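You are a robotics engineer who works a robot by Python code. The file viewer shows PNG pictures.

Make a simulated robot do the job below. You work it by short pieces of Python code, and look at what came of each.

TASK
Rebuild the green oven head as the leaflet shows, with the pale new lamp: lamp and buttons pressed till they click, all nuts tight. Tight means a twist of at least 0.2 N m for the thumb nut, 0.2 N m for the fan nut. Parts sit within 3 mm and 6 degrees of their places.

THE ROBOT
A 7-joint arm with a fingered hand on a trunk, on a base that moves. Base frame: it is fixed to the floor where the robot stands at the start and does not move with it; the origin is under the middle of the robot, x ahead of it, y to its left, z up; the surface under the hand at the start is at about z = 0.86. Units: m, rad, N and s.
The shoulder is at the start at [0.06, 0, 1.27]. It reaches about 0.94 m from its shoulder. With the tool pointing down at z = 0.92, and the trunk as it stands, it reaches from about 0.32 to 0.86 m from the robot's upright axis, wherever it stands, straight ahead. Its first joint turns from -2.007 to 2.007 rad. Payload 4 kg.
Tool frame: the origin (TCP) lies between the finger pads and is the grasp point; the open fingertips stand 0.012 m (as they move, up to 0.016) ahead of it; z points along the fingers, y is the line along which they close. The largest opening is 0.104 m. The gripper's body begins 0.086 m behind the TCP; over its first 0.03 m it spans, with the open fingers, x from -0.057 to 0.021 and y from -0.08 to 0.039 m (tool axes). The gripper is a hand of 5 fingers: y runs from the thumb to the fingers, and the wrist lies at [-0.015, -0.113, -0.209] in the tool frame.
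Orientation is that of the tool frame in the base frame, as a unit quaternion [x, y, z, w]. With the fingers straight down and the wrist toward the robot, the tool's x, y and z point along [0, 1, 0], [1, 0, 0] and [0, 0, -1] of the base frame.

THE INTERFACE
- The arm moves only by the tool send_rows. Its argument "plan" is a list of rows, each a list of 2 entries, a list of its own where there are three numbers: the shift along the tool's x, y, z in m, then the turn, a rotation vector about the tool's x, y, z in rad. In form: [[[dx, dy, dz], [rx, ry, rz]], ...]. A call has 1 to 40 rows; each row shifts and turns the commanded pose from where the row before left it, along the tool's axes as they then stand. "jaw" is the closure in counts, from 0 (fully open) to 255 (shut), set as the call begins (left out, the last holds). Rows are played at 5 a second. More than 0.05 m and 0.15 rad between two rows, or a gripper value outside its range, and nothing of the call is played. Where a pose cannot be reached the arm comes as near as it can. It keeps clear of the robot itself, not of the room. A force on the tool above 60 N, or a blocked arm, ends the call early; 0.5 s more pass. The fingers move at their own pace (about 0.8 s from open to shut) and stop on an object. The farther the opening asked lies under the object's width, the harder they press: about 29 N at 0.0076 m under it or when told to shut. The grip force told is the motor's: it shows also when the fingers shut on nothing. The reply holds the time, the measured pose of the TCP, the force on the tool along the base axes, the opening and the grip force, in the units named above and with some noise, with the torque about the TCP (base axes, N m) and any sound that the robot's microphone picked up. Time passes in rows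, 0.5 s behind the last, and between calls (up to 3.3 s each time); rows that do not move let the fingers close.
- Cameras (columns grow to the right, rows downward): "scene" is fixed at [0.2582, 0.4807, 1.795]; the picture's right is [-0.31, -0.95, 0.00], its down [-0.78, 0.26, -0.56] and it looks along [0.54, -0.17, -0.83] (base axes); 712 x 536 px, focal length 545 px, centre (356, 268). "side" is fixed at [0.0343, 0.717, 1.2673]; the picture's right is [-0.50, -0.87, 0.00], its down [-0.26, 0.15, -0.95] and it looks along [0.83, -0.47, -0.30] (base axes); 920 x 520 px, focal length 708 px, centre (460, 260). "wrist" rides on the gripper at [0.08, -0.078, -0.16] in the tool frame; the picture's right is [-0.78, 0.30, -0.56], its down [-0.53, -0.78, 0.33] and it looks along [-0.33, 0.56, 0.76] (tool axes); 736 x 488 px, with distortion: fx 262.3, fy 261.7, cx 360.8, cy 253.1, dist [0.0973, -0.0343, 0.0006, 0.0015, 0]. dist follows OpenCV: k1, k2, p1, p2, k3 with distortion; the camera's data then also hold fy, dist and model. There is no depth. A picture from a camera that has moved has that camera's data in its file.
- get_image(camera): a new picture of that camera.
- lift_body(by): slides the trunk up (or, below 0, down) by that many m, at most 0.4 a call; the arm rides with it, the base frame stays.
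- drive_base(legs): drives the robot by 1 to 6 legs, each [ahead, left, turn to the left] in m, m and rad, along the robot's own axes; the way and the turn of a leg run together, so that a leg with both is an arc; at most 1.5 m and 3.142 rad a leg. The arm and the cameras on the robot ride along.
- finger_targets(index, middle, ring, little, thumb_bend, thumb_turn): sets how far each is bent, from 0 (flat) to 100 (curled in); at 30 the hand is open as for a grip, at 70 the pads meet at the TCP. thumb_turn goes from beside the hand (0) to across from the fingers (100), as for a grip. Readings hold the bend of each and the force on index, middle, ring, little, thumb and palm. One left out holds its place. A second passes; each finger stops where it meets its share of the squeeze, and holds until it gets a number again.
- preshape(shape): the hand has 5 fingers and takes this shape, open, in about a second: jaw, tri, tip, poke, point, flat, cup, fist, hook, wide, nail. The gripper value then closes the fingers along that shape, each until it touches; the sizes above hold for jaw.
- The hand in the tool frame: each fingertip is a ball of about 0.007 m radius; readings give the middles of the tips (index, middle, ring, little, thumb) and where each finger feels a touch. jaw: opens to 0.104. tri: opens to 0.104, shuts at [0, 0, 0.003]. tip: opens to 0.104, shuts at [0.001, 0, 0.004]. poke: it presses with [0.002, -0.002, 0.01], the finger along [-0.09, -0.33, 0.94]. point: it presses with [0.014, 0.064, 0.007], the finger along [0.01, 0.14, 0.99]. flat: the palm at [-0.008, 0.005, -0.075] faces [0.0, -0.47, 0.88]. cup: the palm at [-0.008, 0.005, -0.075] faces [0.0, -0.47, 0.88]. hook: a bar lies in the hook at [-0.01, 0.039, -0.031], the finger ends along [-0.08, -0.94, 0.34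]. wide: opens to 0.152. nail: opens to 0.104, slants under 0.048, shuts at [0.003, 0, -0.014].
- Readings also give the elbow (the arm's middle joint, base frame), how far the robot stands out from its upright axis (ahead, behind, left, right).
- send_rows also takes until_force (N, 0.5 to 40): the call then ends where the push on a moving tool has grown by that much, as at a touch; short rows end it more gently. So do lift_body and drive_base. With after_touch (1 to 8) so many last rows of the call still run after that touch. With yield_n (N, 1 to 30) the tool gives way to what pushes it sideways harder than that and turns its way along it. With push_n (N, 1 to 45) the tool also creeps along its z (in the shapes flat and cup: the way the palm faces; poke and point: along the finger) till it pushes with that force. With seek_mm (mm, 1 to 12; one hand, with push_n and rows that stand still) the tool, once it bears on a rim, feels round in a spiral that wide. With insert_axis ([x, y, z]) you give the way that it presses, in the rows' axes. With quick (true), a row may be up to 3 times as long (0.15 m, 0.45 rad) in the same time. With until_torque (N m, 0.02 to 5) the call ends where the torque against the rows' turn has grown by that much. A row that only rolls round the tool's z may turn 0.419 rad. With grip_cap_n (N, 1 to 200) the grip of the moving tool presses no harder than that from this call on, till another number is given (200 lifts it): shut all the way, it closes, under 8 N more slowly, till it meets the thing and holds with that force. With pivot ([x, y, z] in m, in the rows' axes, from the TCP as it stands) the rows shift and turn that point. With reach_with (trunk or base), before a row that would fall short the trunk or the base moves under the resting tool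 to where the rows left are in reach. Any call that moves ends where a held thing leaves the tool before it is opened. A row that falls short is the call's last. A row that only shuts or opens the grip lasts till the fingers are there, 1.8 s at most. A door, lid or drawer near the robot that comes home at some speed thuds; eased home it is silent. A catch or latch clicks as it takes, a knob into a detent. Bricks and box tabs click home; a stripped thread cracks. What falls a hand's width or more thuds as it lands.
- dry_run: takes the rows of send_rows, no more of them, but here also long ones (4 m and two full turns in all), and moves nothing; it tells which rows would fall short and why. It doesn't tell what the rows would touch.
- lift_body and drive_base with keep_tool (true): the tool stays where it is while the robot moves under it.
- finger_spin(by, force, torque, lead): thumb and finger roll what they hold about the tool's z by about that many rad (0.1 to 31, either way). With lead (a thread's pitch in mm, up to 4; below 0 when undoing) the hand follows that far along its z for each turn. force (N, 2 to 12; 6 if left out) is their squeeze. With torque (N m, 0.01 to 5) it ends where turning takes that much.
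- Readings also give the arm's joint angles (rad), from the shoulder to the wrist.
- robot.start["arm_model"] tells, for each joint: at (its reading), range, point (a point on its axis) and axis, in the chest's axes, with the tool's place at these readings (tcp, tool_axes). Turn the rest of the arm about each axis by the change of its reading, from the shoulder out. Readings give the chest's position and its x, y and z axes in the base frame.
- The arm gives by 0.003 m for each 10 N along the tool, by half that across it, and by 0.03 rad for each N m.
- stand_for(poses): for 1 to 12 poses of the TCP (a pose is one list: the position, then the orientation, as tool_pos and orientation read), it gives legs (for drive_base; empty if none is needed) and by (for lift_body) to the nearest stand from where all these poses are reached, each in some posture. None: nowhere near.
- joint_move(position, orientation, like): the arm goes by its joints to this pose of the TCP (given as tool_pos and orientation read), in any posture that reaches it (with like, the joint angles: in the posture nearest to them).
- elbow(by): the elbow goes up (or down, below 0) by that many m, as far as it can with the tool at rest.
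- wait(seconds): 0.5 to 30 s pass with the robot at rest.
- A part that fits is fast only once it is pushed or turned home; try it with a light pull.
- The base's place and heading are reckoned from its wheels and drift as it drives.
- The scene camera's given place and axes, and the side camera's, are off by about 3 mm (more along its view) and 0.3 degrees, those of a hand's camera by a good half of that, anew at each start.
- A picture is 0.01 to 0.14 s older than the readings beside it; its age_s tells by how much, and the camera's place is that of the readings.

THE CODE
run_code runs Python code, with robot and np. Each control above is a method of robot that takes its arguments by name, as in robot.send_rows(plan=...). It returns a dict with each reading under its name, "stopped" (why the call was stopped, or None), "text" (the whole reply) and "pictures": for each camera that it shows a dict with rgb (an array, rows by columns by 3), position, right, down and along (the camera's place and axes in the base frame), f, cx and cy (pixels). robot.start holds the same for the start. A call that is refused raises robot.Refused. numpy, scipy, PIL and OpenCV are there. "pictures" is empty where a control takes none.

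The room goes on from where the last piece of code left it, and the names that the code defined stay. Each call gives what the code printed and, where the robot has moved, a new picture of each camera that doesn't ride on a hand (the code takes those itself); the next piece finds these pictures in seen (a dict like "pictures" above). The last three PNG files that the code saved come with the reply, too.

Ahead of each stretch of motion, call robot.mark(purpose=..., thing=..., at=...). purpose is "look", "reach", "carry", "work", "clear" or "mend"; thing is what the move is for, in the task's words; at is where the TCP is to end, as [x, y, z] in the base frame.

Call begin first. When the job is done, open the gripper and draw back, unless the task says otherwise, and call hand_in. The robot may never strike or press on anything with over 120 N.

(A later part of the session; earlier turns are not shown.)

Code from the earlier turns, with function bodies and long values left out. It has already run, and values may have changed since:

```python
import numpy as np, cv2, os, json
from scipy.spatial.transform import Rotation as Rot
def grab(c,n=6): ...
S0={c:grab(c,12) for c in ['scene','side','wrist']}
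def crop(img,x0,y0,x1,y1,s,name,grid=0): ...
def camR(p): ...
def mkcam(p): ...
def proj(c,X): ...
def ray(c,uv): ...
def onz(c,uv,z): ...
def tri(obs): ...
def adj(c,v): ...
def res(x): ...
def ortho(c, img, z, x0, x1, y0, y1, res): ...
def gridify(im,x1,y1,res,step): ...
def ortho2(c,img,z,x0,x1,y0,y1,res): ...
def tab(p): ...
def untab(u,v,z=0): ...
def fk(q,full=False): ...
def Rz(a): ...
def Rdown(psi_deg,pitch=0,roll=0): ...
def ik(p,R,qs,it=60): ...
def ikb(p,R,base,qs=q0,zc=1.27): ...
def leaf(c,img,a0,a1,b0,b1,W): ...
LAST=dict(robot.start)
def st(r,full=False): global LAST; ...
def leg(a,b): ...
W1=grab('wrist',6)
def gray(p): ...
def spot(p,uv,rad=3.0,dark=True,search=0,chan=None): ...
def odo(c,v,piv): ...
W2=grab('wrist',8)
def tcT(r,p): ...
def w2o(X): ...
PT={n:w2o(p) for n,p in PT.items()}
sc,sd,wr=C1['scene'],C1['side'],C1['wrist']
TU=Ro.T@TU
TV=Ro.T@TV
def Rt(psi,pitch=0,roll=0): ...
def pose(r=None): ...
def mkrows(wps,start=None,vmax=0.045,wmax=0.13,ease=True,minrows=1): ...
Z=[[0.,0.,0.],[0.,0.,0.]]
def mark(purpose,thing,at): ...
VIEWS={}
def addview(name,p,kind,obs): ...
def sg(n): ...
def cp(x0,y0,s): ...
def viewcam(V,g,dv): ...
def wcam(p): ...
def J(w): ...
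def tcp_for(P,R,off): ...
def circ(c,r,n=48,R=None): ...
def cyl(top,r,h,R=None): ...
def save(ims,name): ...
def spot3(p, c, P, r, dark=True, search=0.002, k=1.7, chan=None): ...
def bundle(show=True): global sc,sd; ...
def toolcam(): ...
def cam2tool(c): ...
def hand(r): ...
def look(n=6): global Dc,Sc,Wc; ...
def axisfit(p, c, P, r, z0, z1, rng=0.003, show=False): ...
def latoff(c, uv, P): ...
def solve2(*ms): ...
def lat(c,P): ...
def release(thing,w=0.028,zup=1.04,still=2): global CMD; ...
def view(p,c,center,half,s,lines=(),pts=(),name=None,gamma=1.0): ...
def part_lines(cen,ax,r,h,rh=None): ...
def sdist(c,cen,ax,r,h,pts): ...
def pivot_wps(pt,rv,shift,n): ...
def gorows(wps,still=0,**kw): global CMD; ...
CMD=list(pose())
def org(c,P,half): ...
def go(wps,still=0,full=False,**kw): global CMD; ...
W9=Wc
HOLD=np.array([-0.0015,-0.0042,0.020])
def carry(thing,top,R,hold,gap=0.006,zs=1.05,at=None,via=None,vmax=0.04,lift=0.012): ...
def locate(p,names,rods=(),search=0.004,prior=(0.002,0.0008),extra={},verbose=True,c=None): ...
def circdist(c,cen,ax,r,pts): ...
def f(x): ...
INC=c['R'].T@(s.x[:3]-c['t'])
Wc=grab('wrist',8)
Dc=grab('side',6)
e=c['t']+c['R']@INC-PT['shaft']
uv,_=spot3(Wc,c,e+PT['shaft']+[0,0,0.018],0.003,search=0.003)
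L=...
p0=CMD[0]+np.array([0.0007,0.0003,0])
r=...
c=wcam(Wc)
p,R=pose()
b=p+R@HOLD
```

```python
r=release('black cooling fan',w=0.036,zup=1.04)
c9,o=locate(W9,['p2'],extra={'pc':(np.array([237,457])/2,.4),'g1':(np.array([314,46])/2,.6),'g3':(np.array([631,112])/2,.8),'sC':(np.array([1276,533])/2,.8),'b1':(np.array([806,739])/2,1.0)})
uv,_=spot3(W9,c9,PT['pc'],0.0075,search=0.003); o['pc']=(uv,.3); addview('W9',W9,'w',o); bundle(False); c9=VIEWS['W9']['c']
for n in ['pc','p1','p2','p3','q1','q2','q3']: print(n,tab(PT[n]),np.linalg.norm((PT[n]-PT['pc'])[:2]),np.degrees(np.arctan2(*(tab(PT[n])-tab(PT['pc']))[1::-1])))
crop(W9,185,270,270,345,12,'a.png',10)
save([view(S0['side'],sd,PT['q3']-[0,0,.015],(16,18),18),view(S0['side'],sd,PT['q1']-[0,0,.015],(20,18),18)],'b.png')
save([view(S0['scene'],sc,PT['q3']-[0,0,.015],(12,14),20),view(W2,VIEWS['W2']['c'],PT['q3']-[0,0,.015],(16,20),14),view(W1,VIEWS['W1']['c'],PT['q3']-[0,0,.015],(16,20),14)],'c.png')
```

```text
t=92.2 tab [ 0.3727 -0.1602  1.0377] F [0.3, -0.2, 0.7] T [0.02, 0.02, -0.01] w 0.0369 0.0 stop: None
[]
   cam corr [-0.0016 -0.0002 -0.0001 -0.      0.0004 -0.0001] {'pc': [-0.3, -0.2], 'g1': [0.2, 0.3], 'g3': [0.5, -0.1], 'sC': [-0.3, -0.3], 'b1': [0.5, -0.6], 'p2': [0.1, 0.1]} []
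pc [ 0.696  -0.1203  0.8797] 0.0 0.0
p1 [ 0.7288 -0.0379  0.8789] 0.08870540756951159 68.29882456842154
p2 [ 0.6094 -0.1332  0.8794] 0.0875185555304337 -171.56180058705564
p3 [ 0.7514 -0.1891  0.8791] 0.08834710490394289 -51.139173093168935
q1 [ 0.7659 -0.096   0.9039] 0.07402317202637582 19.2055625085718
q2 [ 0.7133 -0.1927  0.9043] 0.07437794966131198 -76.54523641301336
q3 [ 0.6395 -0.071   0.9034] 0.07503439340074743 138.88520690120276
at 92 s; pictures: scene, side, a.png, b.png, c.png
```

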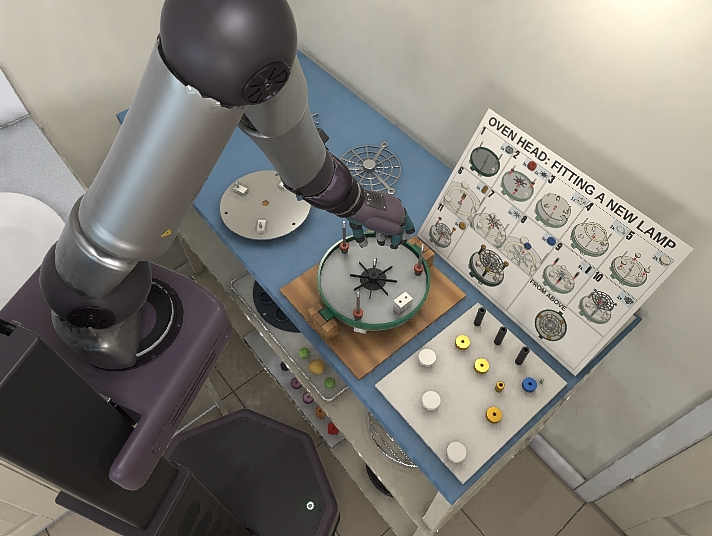

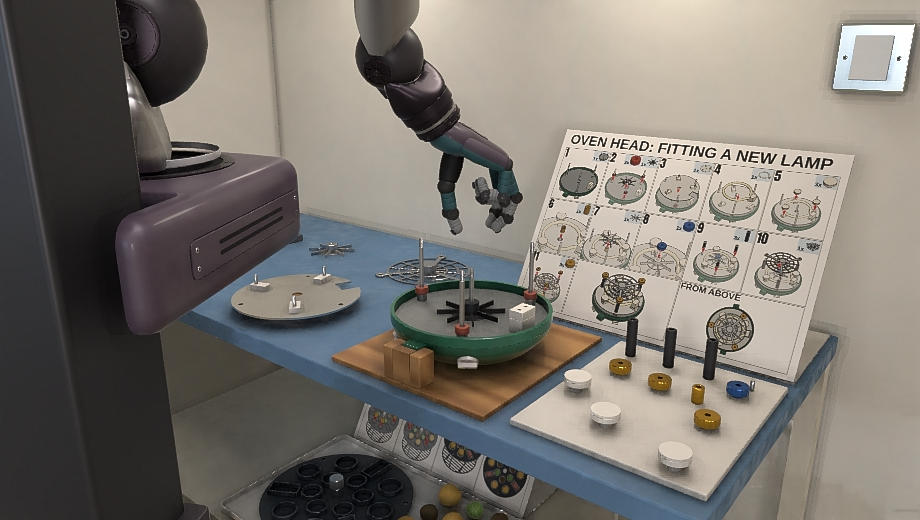

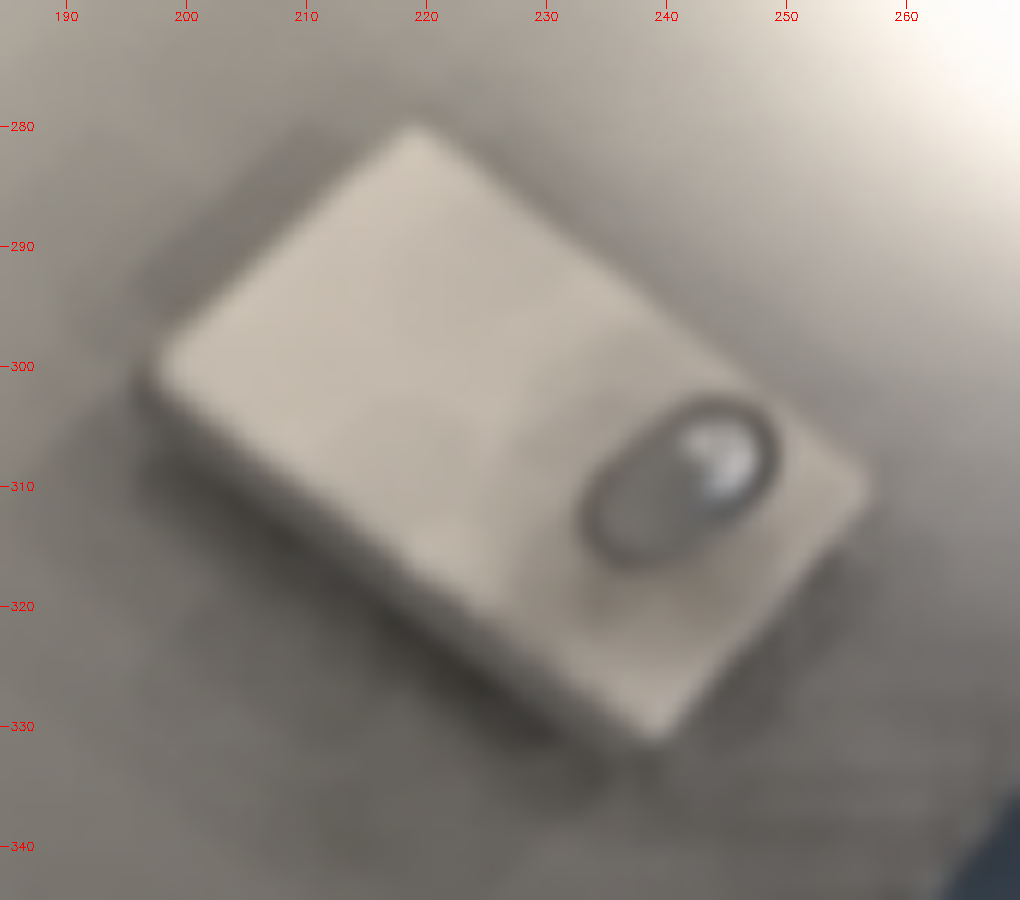

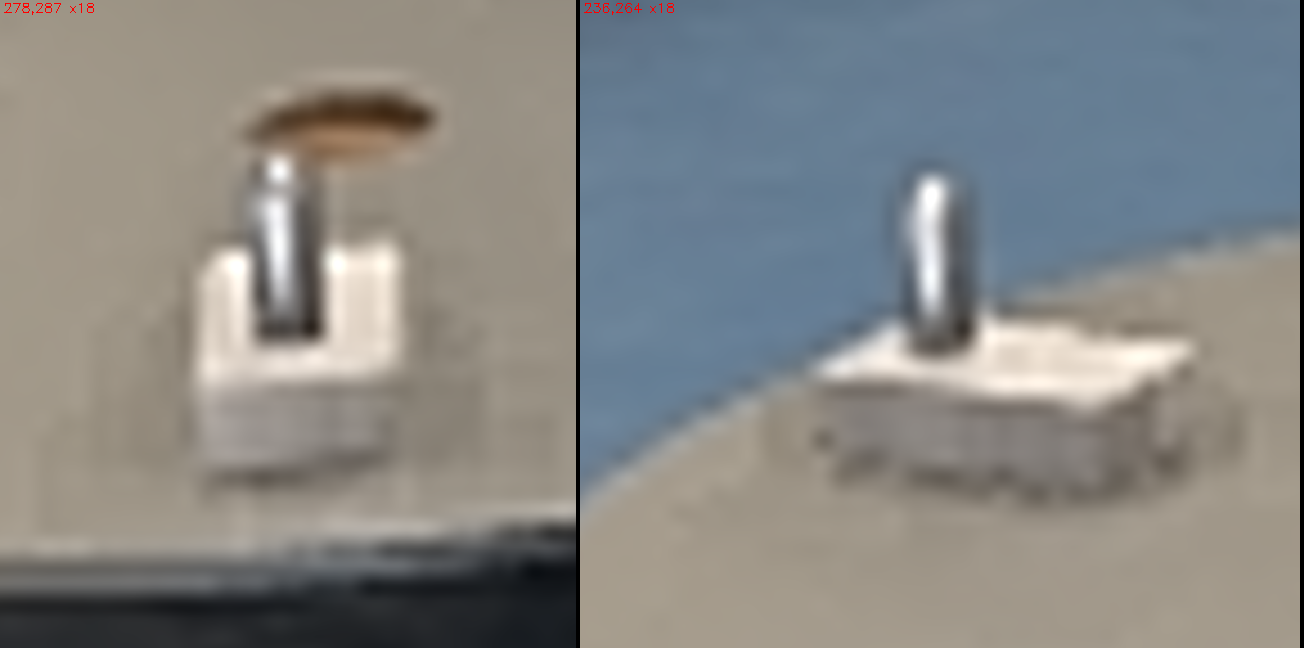

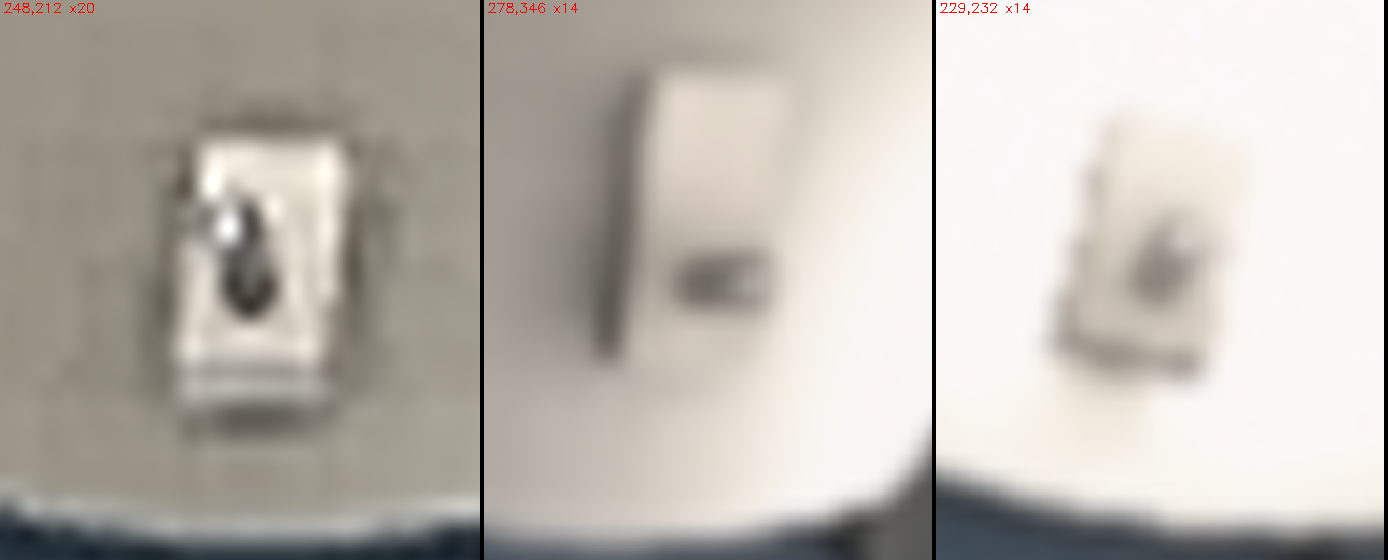

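```python
a=cp(185,270,12); a1=cp(278,287,18); a2=cp(248,212,20)
K=[tri([(c9,a(*w)),(sd,a1(*d_)),(sc,a2(*s_))]) for w,d_,s_ in [((416,120),(400,240),(348,140)),((152,368),(205,255),(200,138)),((655,748),(200,388),(176,360)),((878,490),(400,374),(325,365))]]
for k in K: print(tab(k),np.linalg.norm((k-PT['pc'])[:2]))
print([np.linalg.norm(K[i]-K[(i+1)%4]) for i in range(4)])
print('block bottom',latoff(sd,a1(300,470),(K[2]+K[3])/2),latoff(sd,a1(300,382),(K[2]+K[3])/2))
print('pin top',tab(tri([(c9,a(722,452)),(sd,a1(282,152))])),'pin foot',tab(tri([(c9,a(636,518)),(sd,a1(287,325))])))
rim=[onz(c9,np.array(q)/2,0.8793) for q in [(600,490),(560,365),(520,685),(300,843),(100,905),(200,143),(60,135)]]
print([round(float(np.linalg.norm((q-PT['pc'])[:2])),4) for q in rim])
print('notch',[tab(onz(c9,np.array(q)/2,0.8793))-tab(PT['pc']) for q in [(357,206),(314,257),(426,320),(462,269)]])
print('hole r',[np.linalg.norm(onz(c9,np.array(q)/2,0.8793)-PT['pc']) for q in [(195,458),(281,457),(237,429),(237,486)]])
# plate thickness from the side picture
P=PT['pc']+0.1*np.array([sd['t'][0]-PT['pc'][0],sd['t'][1]-PT['pc'][1],0])/np.linalg.norm((sd['t']-PT['pc'])[:2])
print(latoff(sd,a1(150,565),P),latoff(sd,a1(150,597),P))
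save([view(S0['side'],sd,PT['pc'],(75,35),10,[circ(PT['pc'],0.1),circ(PT['pc']-[0,0,0.002],0.1)],gamma=.6)],'a.png')
```

```text
[ 0.6508 -0.0902  0.8881] 0.054254919869163226
[ 0.661  -0.0782  0.8881] 0.054740137945461245
[ 0.6391 -0.0597  0.8867] 0.083108485344214
[ 0.6287 -0.0716  0.8866] 0.08304415578358905
[np.float64(0.015735697494619085), np.float64(0.02869379960734309), np.float64(0.01573587312730399), np.float64(0.02894693512882738)]
block bottom (np.float64(-6.884121753030312e-05), np.float64(0.8788652494761919)) (np.float64(0.0004350041148753829), np.float64(0.8865488075168669))
pin top [ 0.6401 -0.0706  0.9037] pin foot [ 0.6406 -0.0702  0.8886]
[0.0998, 0.1016, 0.0974, 0.0986, 0.1, 0.1031, 0.1002]
notch [array([-0.0195, -0.0975, -0.0004]), array([-0.0098, -0.0714, -0.0004]), array([-0.0404, -0.0585, -0.0004]), array([-0.0515, -0.0852, -0.0004])]
hole r [np.float64(0.008666768890574552), np.float64(0.007785415913614118), np.float64(0.00826288421912815), np.float64(0.008405018837322633)]
(np.float64(-0.0174343840774291), np.float64(0.8785401345107995)) (np.float64(-0.017624166677525047), np.float64(0.8757828619191301))
at 92 s; pictures: a.png
```

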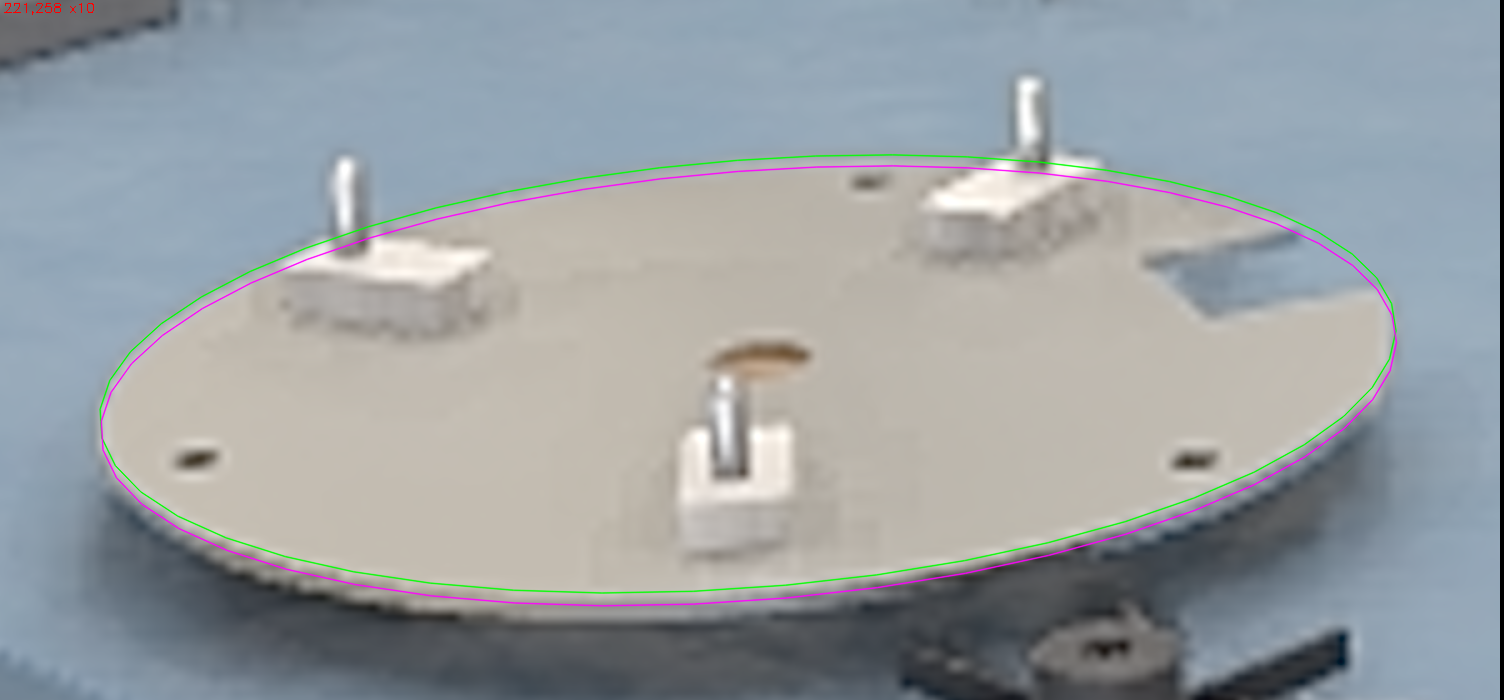

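```python
def long_rows(wps,start=None):
    p,R=start or CMD; rows=[]
    for w in wps:
        Rn=R if w[1] is None else w[1]; rows.append([[float(x) for x in R.T@(np.array(w[0])-p)],[float(x) for x in Rot.from_matrix(R.T@Rn).as_rotvec()]]); p,R=np.array(w[0]),Rn
    return rows
def dry(wps): 
    r=robot.dry_run(plan=long_rows(wps)); print(r['text'].split('fingertips')[0]); return r
HC=(PT['sA']+PT['sB']+PT['sC'])/3; print(tab(HC),[ (np.linalg.norm((PT[n]-HC)[:2]),np.degrees(np.arctan2(*(tab(PT[n])-tab(HC))[1::-1]))) for n in ['sA','sB','sC']])
def pol(c,r,deg,z): 
    q=np.array(c)+r*(np.cos(np.radians(deg))*TU+np.sin(np.radians(deg))*TV); q[2]=z; return q
for ang in [139.2,19.2]:
    y0=ang-180 if ang>90 else ang-180; g=pol(PT['pc'],0.0685,ang,0.891); t=pol(HC,0.0685,ang-68.5,1.03)
    print(ang,y0); r=dry([(g+[0,0,0.1],Rt(y0)),(g,None),(g+[0,0,0.17],None),(t+[0,0,0.03],Rt(y0-68.5)),(t-[0,0,0.085],None)])
print(r.keys()); print(LAST['text'])
```

```text
[ 0.375  -0.1559  1.0041] [(np.float64(0.08837750268016453), np.float64(-0.5423014636964294)), (np.float64(0.08781611395883497), np.float64(-120.40702939936497)), (np.float64(0.08827820980000606), np.float64(119.84066742650123))]
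139.2 -40.80000000000001
every row is in reach

19.2 -160.8
every row is in reach

dict_keys(['stopped', 'text', 'every row is in reach', 'fingertips at the last pose, as now bent (base frame)', 'pictures'])
time: 92.2
tool_pos: [0.7972, 0.2627, 1.0377]
orientation: [0.998, -0.067, 0.001, -0.001]
ft_force: [0.3, -0.2, 0.7]
wrist_torque: [0.02, 0.02, -0.01]
grip_width: 0.0369
finger_force: 0.0
shape: tri
bend: [57.0, 56.0, 95.0, 96.0, 56.0, 100.0]
finger forces: [0.1, 0.0, 0.0, 0.0, 0.0, 0.0]
fingertips: [[0.0086, 0.0247, 0.0045], [-0.0094, 0.0248, 0.0043], [-0.0257, -0.0072, -0.0561], [-0.0354, -0.0088, -0.062], [-0.0003, -0.0257, 0.0028]]
joint angles: [1.049, 0.621, 0.641, 2.253, -2.005, 0.656, 2.292]
elbow: [0.6438, 0.452, 1.5543]
joints allow a turn about the tool's z of: [3.491, -6.283]
trunk travel left (down, up): [-0.85, 0.14]
robot x, y, heading: [0.6341, 0.6925, -0.696]
stands out: [0.444, 0.276, 0.276, 0.289]
chest position: [0.633, 0.6902, 1.27]
chest axes: [[0.7705, -0.6374, -0.0009], [0.6374, 0.7705, 0.0003], [0.0005, -0.0008, 1.0]]
at 92 s; pictures: scene, side
```

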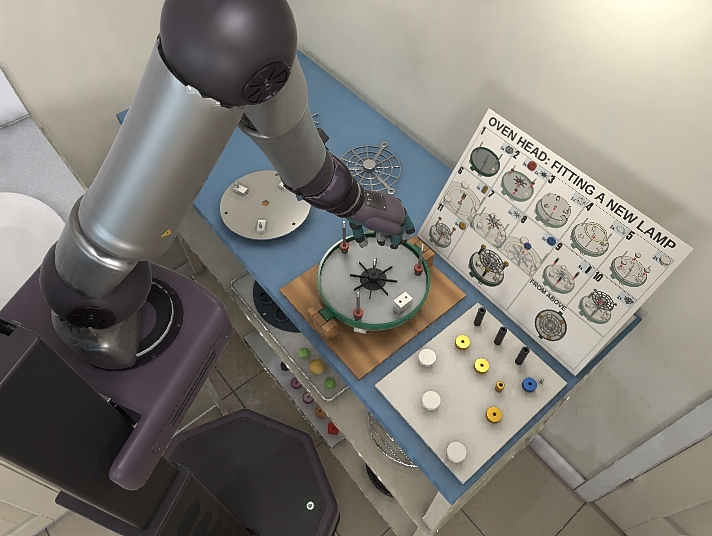

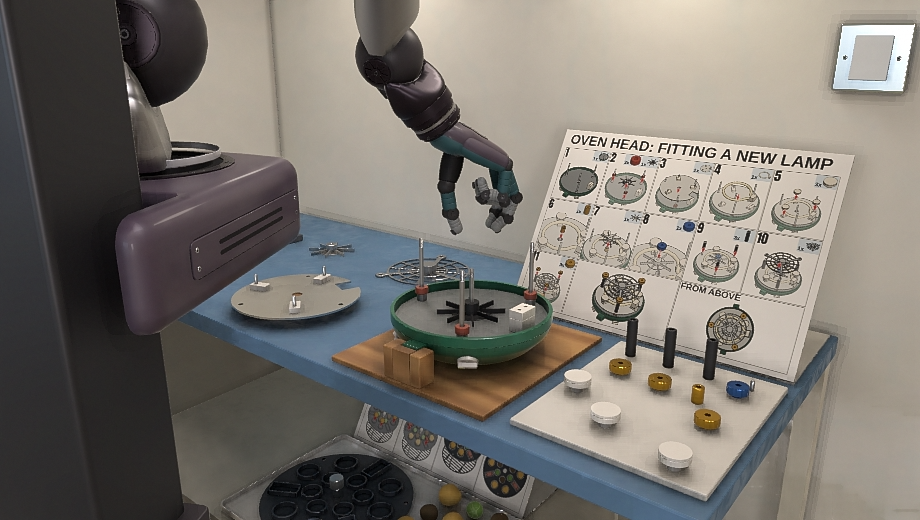

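```python
BC=np.mean(K,0); ang=np.degrees(np.arctan2(*(tab((K[2]+K[3])/2)-tab((K[0]+K[1])/2))[1::-1])); print(ang,tab(BC))
Rg=Rt(ang-180); g=tcp_for([BC[0],BC[1],0.8905],Rg,[-0.0004,0.0,0])
wp=[(untab(0.50,-0.11,1.045),Rt(-85)),(untab(0.63,-0.078,1.0),Rt(-50)),(g+[0,0,0.05],Rg),(g+[0,0,0.02],Rg,0.015)]
print(robot.dry_run(plan=mkrows(wp)[0])['text'])
mark('reach','reflector plate',g)
r=go(wp,vmax=0.04,wmax=0.12,still=1,jaw=J(0.040)); hand(r)
look(8); c=wcam(Wc)
view(Wc,c,(368,244),(368,244),2,[np.array(K+[K[0]])],[PT[n] for n in ['p1','p2','p3','pc','q1','q2','q3']],'a.png')
save([view(Wc,c,BC,(50,55),9,[np.array(K+[K[0]])])],'b.png')
```

```text
139.86023976086798 [ 0.6449 -0.075   0.8874]
every row is in reach
fingertips at the last pose, as now bent (base frame): [[1.044, 0.446, 0.905], [1.039, 0.429, 0.905], [1.003, 0.424, 0.966], [0.998, 0.414, 0.972], [0.993, 0.453, 0.907]]
t=95.7 tab [ 0.6455 -0.0734  0.9111] F [-0.5, -0.1, -0.4] T [-0.01, 0.03, 0.0] w 0.04 0.0 stop: None
   rows 15 err mm [-0.2  1.2  0.6] rot [0.002 0.004 0.006] q [0.822, 1.318, 0.833, 2.161, -2.735, 0.641, 1.681] []
   tips [[9.8, 26.9, 4.9], [-9.0, 26.3, 4.0], [-0.3, -28.6, 2.4]] ff [0.0, 0.1, 0.0, 0.1, 0.0, 0.0] touch None []
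at 96 s; pictures: scene, side, a.png, b.png
```

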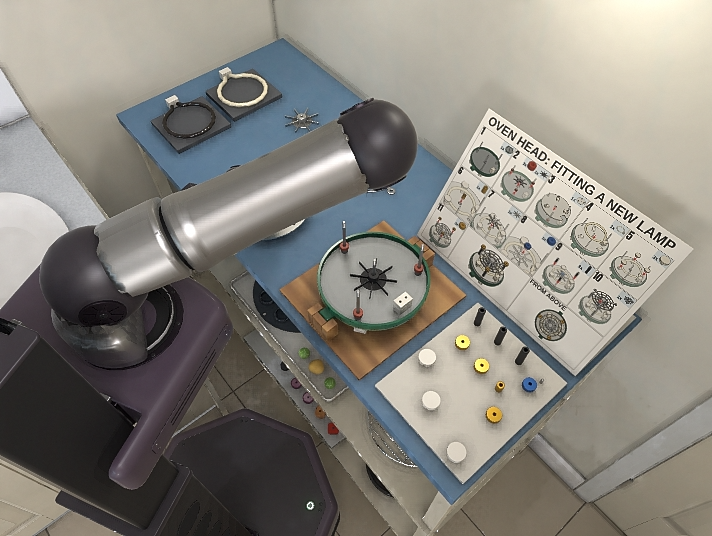

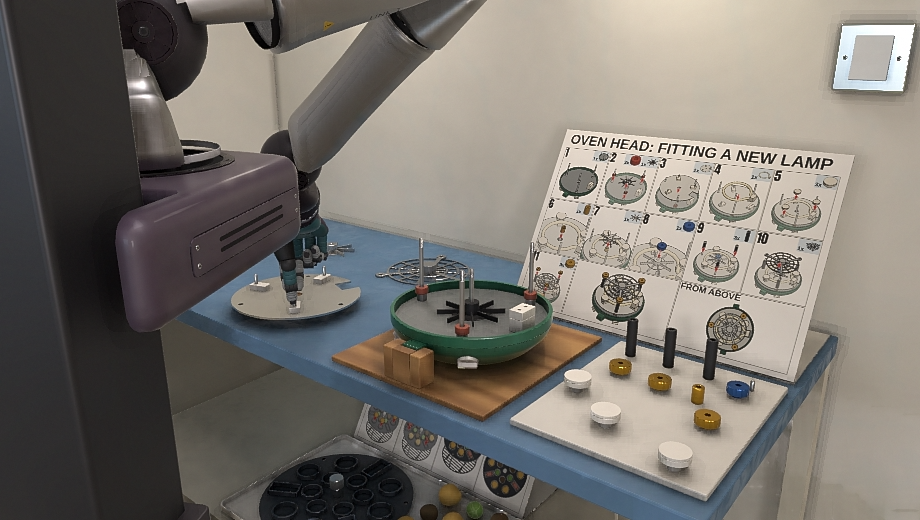

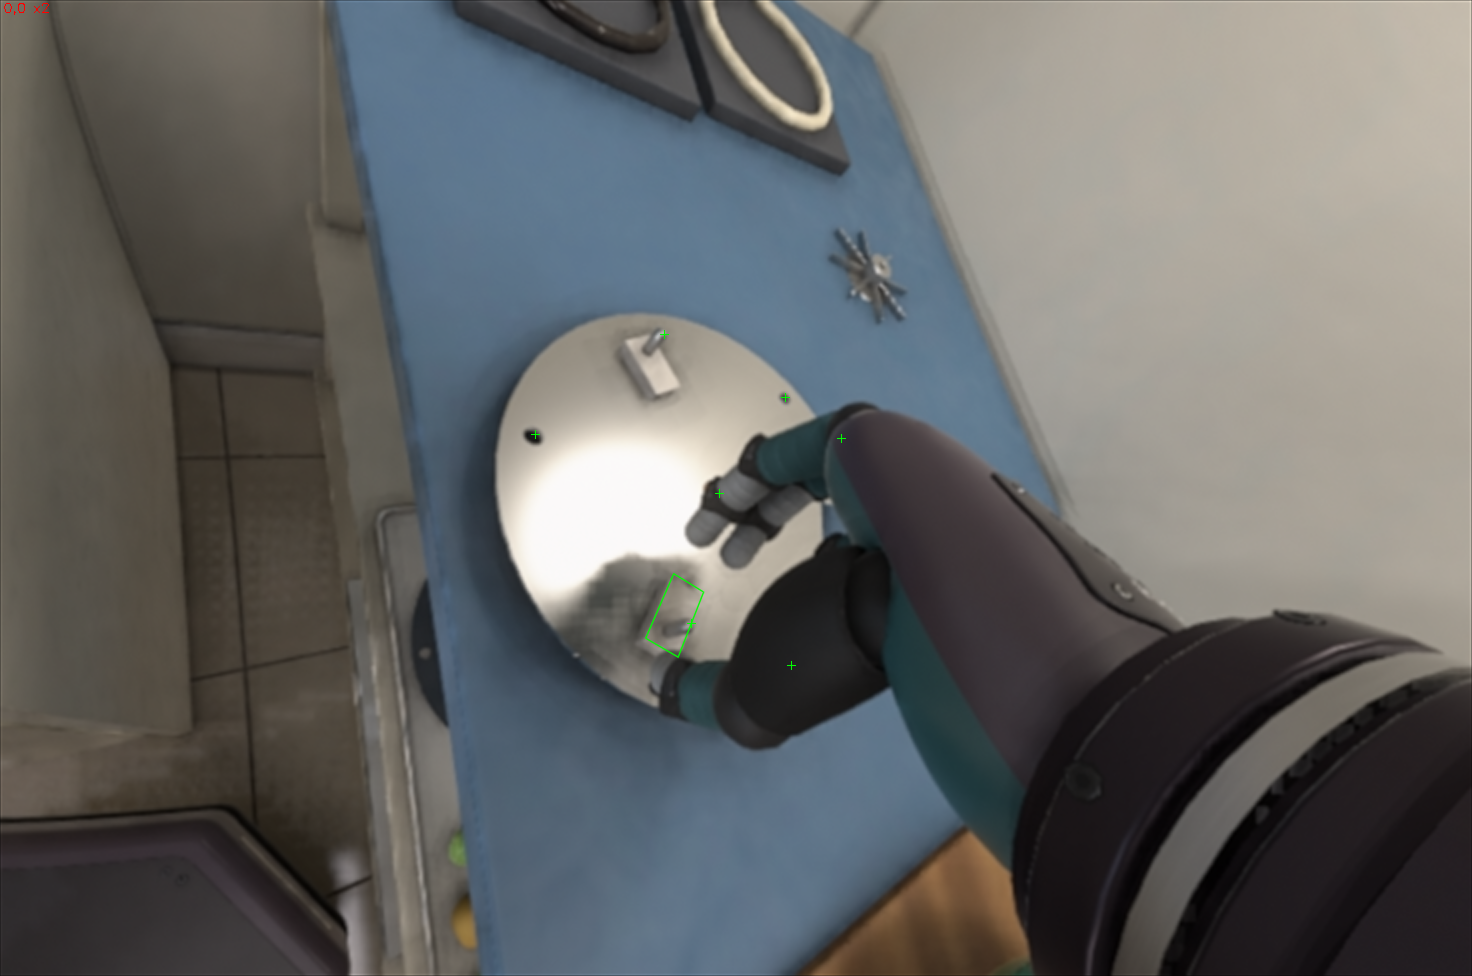

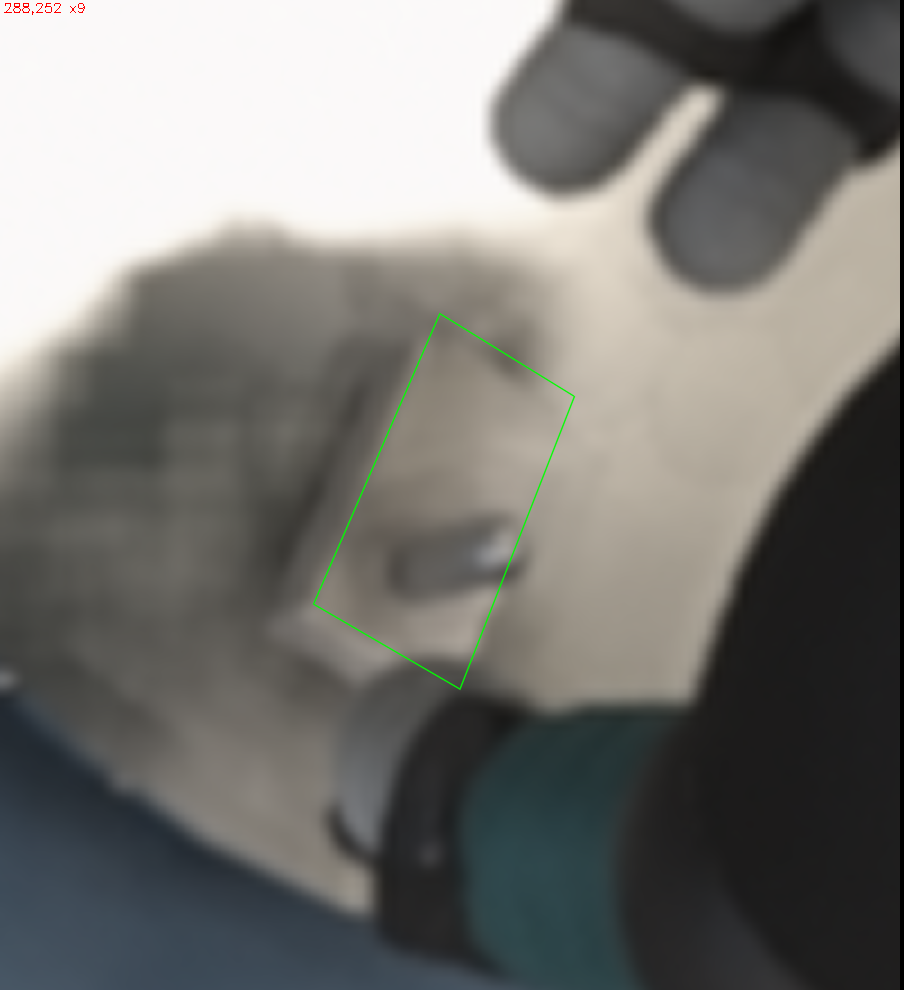

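```python
a=cp(288,252,9); PT['q3f']=tri([(c9,cp(185,270,12)(636,518)),(sd,a1(287,325))]); PT['q3f'][2]=0.8874
c,o=locate(Wc,['p1','p3'],extra={'q3f':(a(420,567),.4)})
p,R=cam2tool(c); pit=R.T@(BC-p); print('block in tool',pit,'true-cmd',p-CMD[0])
d=R@(pit-[-0.0003,0.0,0]); d[2]=0; p0=CMD[0]+d*0.8
r=go([([p0[0],p0[1],0.893],None,0.005),([p0[0],p0[1],0.8865],None,0.0008)],ease=False,until_force=2.5); hand(r)
look(6); c,o=locate(Wc,['p1','p3']); p,R=cam2tool(c); pit=R.T@(BC-p); print('block in tool',pit,'true-cmd',p-CMD[0])
save([view(Wc,c,BC,(45,50),8,[np.array(K+[K[0]])]),view(Dc,sd,BC,(40,35),10,[np.array(K+[K[0]])])],'a.png')
```

```text
cam corr [ 0.      0.0004  0.0031  0.001  -0.0003 -0.0001] {'q3f': [-0.7, 0.2], 'p1': [0.3, -0.2], 'p3': [-0.1, 0.1]} []
block in tool [-0.0023 -0.0013  0.0244] true-cmd [0.0018 0.0013 0.0013]
t=97.8 tab [ 0.643  -0.0744  0.8906] F [0.6, -0.2, -0.9] T [-0.05, -0.03, 0.03] w 0.0404 0.0 stop: stopped in row 8: the force on the tool changed by as much as was asked; the commanded pose now lies on the row's line, as far along as the tool got
   rows 12 err mm [-0.6  0.6  4.1] rot [0.002 0.004 0.003] q [0.862, 1.412, 0.841, 2.135, -2.756, 0.67, 1.607] []
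   tips [[9.8, 26.9, 4.9], [-8.2, 26.8, 4.0], [-0.3, -28.6, 2.4]] ff [0.0, 0.0, 0.1, 0.0, 0.1, 0.1] touch None []
   cam corr [-0.0004  0.0003  0.0022  0.0015 -0.0007  0.0003] {'p1': [0.1, -0.3], 'p3': [-0.1, 0.3]} []
block in tool [-0.0002 -0.0001  0.0048] true-cmd [0.0016 0.0009 0.0016]
at 98 s; pictures: scene, side, a.png
```

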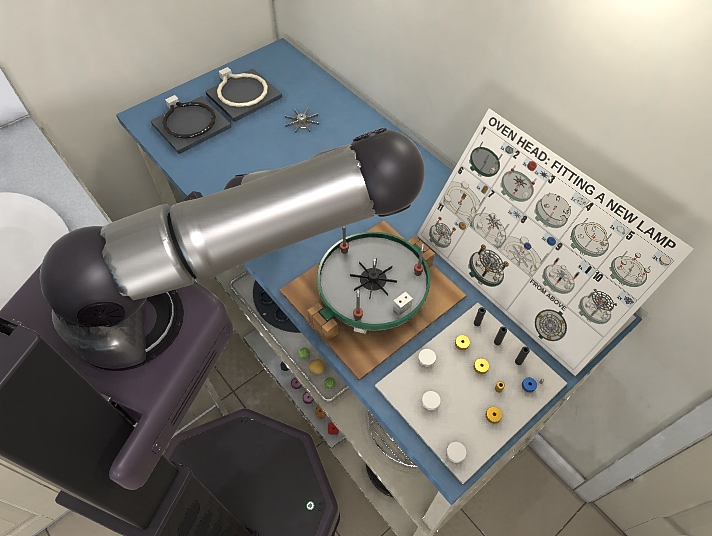

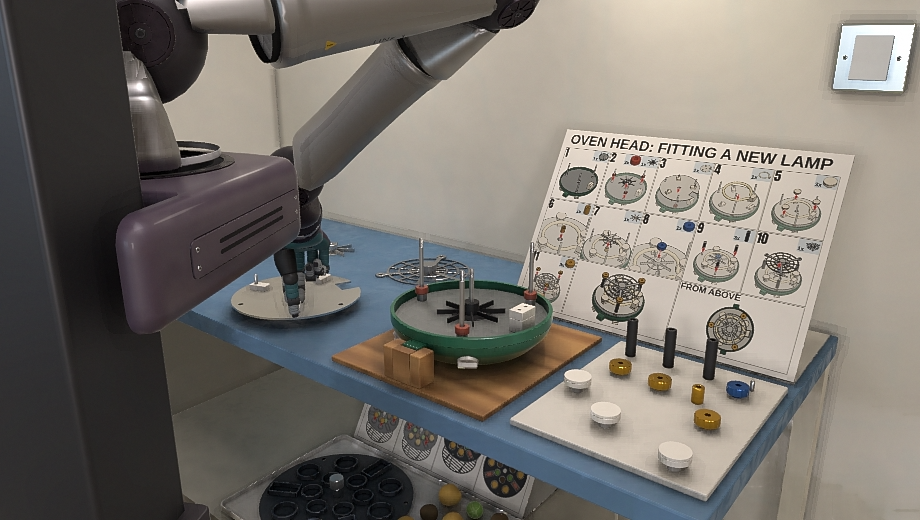

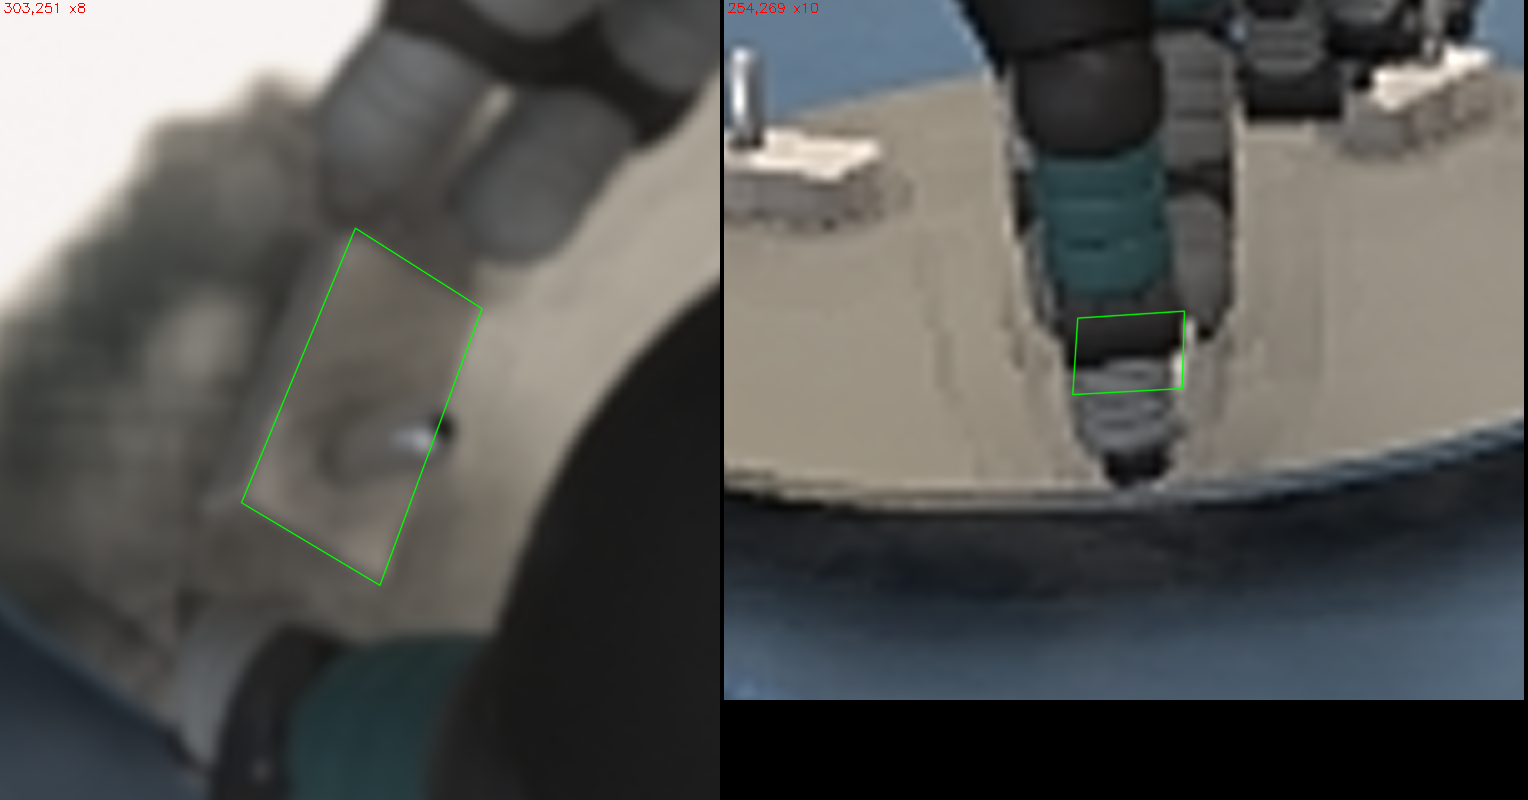

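```python
r=st(robot.send_rows(plan=[Z]*4,jaw=J(0.032),push_n=4,grip_cap_n=22)); hand(r)
Wd=grab('wrist',4); c2,o2=locate(Wd,['p1','p3']); p,R=cam2tool(c2); pit=R.T@(BC-p); print('block in tool',pit)
r=st(robot.send_rows(plan=[Z]*6,jaw=255,push_n=4,grip_cap_n=22)); hand(r)
look(6); c,o=locate(Wc,['p1','p3']); p,R=cam2tool(c); pit=R.T@(BC-p); print('block in tool',pit,'true-cmd',p-CMD[0])
save([view(Wc,c,BC,(45,50),8,[np.array(K+[K[0]])]),view(Dc,sd,BC,(40,35),10,[np.array(K+[K[0]])])],'a.png')
```

```text
t=100.0 tab [ 0.6434 -0.0743  0.8903] F [0.8, 0.4, 4.9] T [0.0, 0.02, 0.01] w 0.029 0.8 stop: None
   tips [[8.4, 22.0, 4.1], [-9.1, 21.9, 3.9], [-0.3, -21.4, 3.1]] ff [0.3, 2.0, 0.0, 0.0, 3.1, 0.0] touch [[0.0083, 0.0161, 0.0043], [-0.0119, 0.0187, 0.009], None, None, [0.0038, -0.0238, 0.0113]] []
   cam corr [-0.0009 -0.0001  0.0011  0.0003 -0.0003 -0.    ] {'p1': [0.0, -0.1], 'p3': [-0.0, 0.2]} []
block in tool [-0.0003  0.001   0.0041]
t=101.5 tab [ 0.6443 -0.0738  0.8896] F [-0.8, 0.7, 3.7] T [0.02, -0.04, 0.04] w 0.0243 21.7 stop: None
   tips [[8.4, 20.0, 3.9], [-9.2, 20.5, 2.9], [-0.3, -18.0, 2.4]] ff [12.7, 9.8, 0.0, 0.0, 21.5, 0.0] touch [[0.0078, 0.0177, 0.0052], [-0.0086, 0.0162, 0.0019], None, None, [0.0003, -0.0133, 0.0029]] []
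   cam corr [-0.      0.0004  0.0004  0.     -0.0001  0.0003] {'p1': [-0.0, -0.0], 'p3': [0.0, 0.0]} []
block in tool [-0.0008  0.0011  0.0033] true-cmd [0.0006 0.0018 0.0001]
at 102 s; pictures: scene, side, a.png
```

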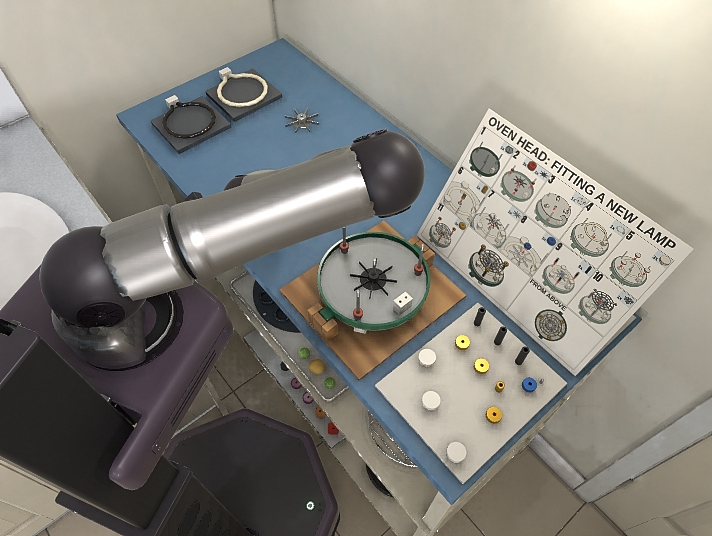

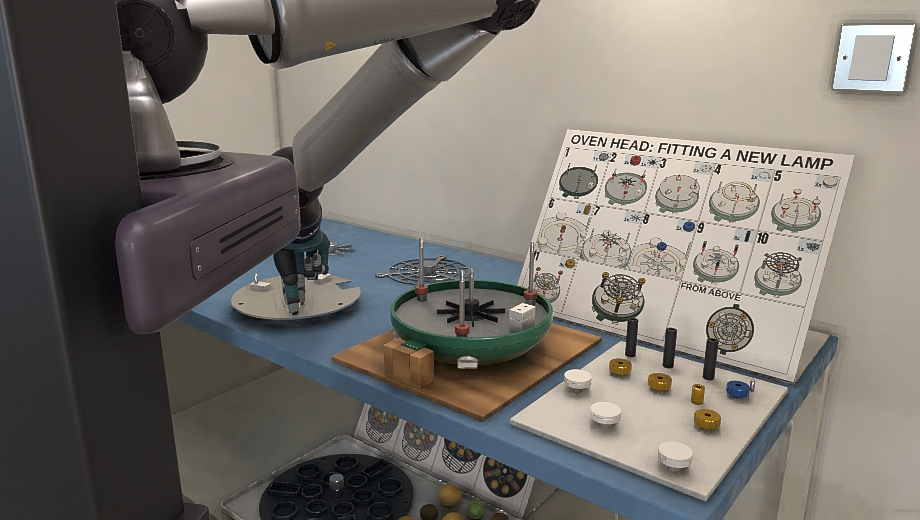

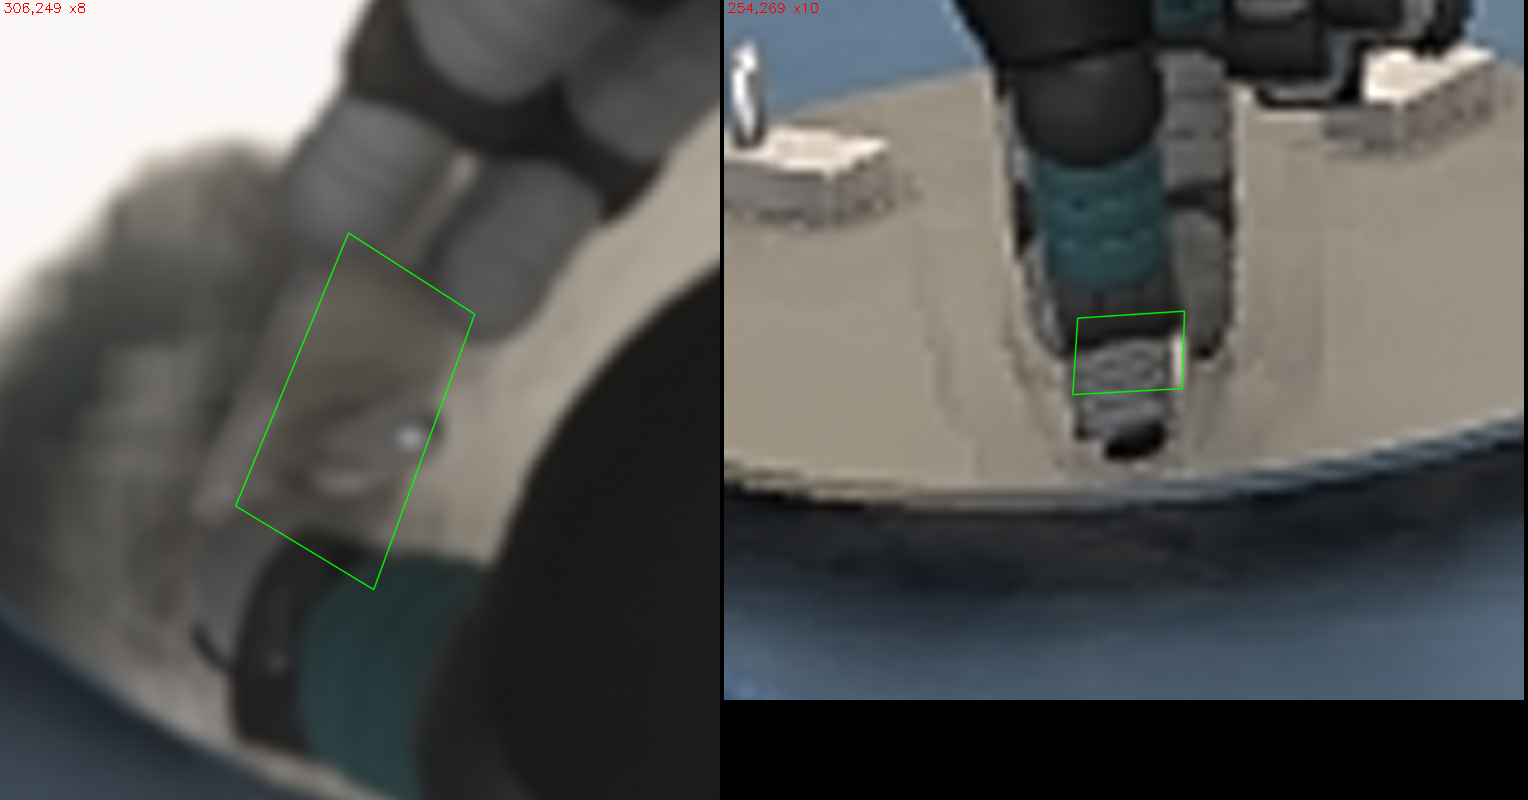

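```python
pm,Rm=pose(); CMD=[np.array([CMD[0][0],CMD[0][1],pm[2]-0.001]),CMD[1]]
mark('carry','reflector plate',pol(HC,0.0685,70.5,0.947))
r=go([(CMD[0]+[0,0,0.004],None,0.002),(CMD[0]+[0,0,0.014],None,0.005)],ease=False,still=3); hand(r); print(r.get('mean force'))
look(6); c=wcam(Wc); PC0=PT['pc']*[1,1,0]+[0,0,0.879]
sh_=pose()[0]-pm
view(Wc,c,(330,270),(150,150),4,[circ(PC0+sh_,0.1)],[PT[n]+sh_ for n in ['p1','p2','p3','pc','q1','q2','q3']],'a.png')
save([view(Dc,sd,PT['pc'],(75,40),10,[circ(PC0+sh_,0.1)],[PT[n]+sh_ for n in ['p1','p2','p3','pc','q1','q2','q3']])],'b.png')
```

```text
t=103.8 tab [ 0.6424 -0.0727  0.9038] F [0.4, 0.9, -1.3] T [-0.01, -0.02, 0.0] w 0.0017 22.5 stop: stopped in row 7: the held thing left the tool; the commanded pose is now the measured one
   rows 4 err mm [-1.8  1.9  1.2] rot [0.001 0.006 0.003] q [0.867, 1.379, 0.857, 2.155, -2.728, 0.665, 1.602] []
   tips [[8.3, 6.5, 3.7], [-9.2, 10.7, 2.2], [0.2, -1.1, 2.6]] ff [0.0, 0.1, 0.0, 0.0, 0.0, 0.0] touch None []
[0.39, 0.07, -0.15]
at 104 s; pictures: scene, side, a.png, b.png
```

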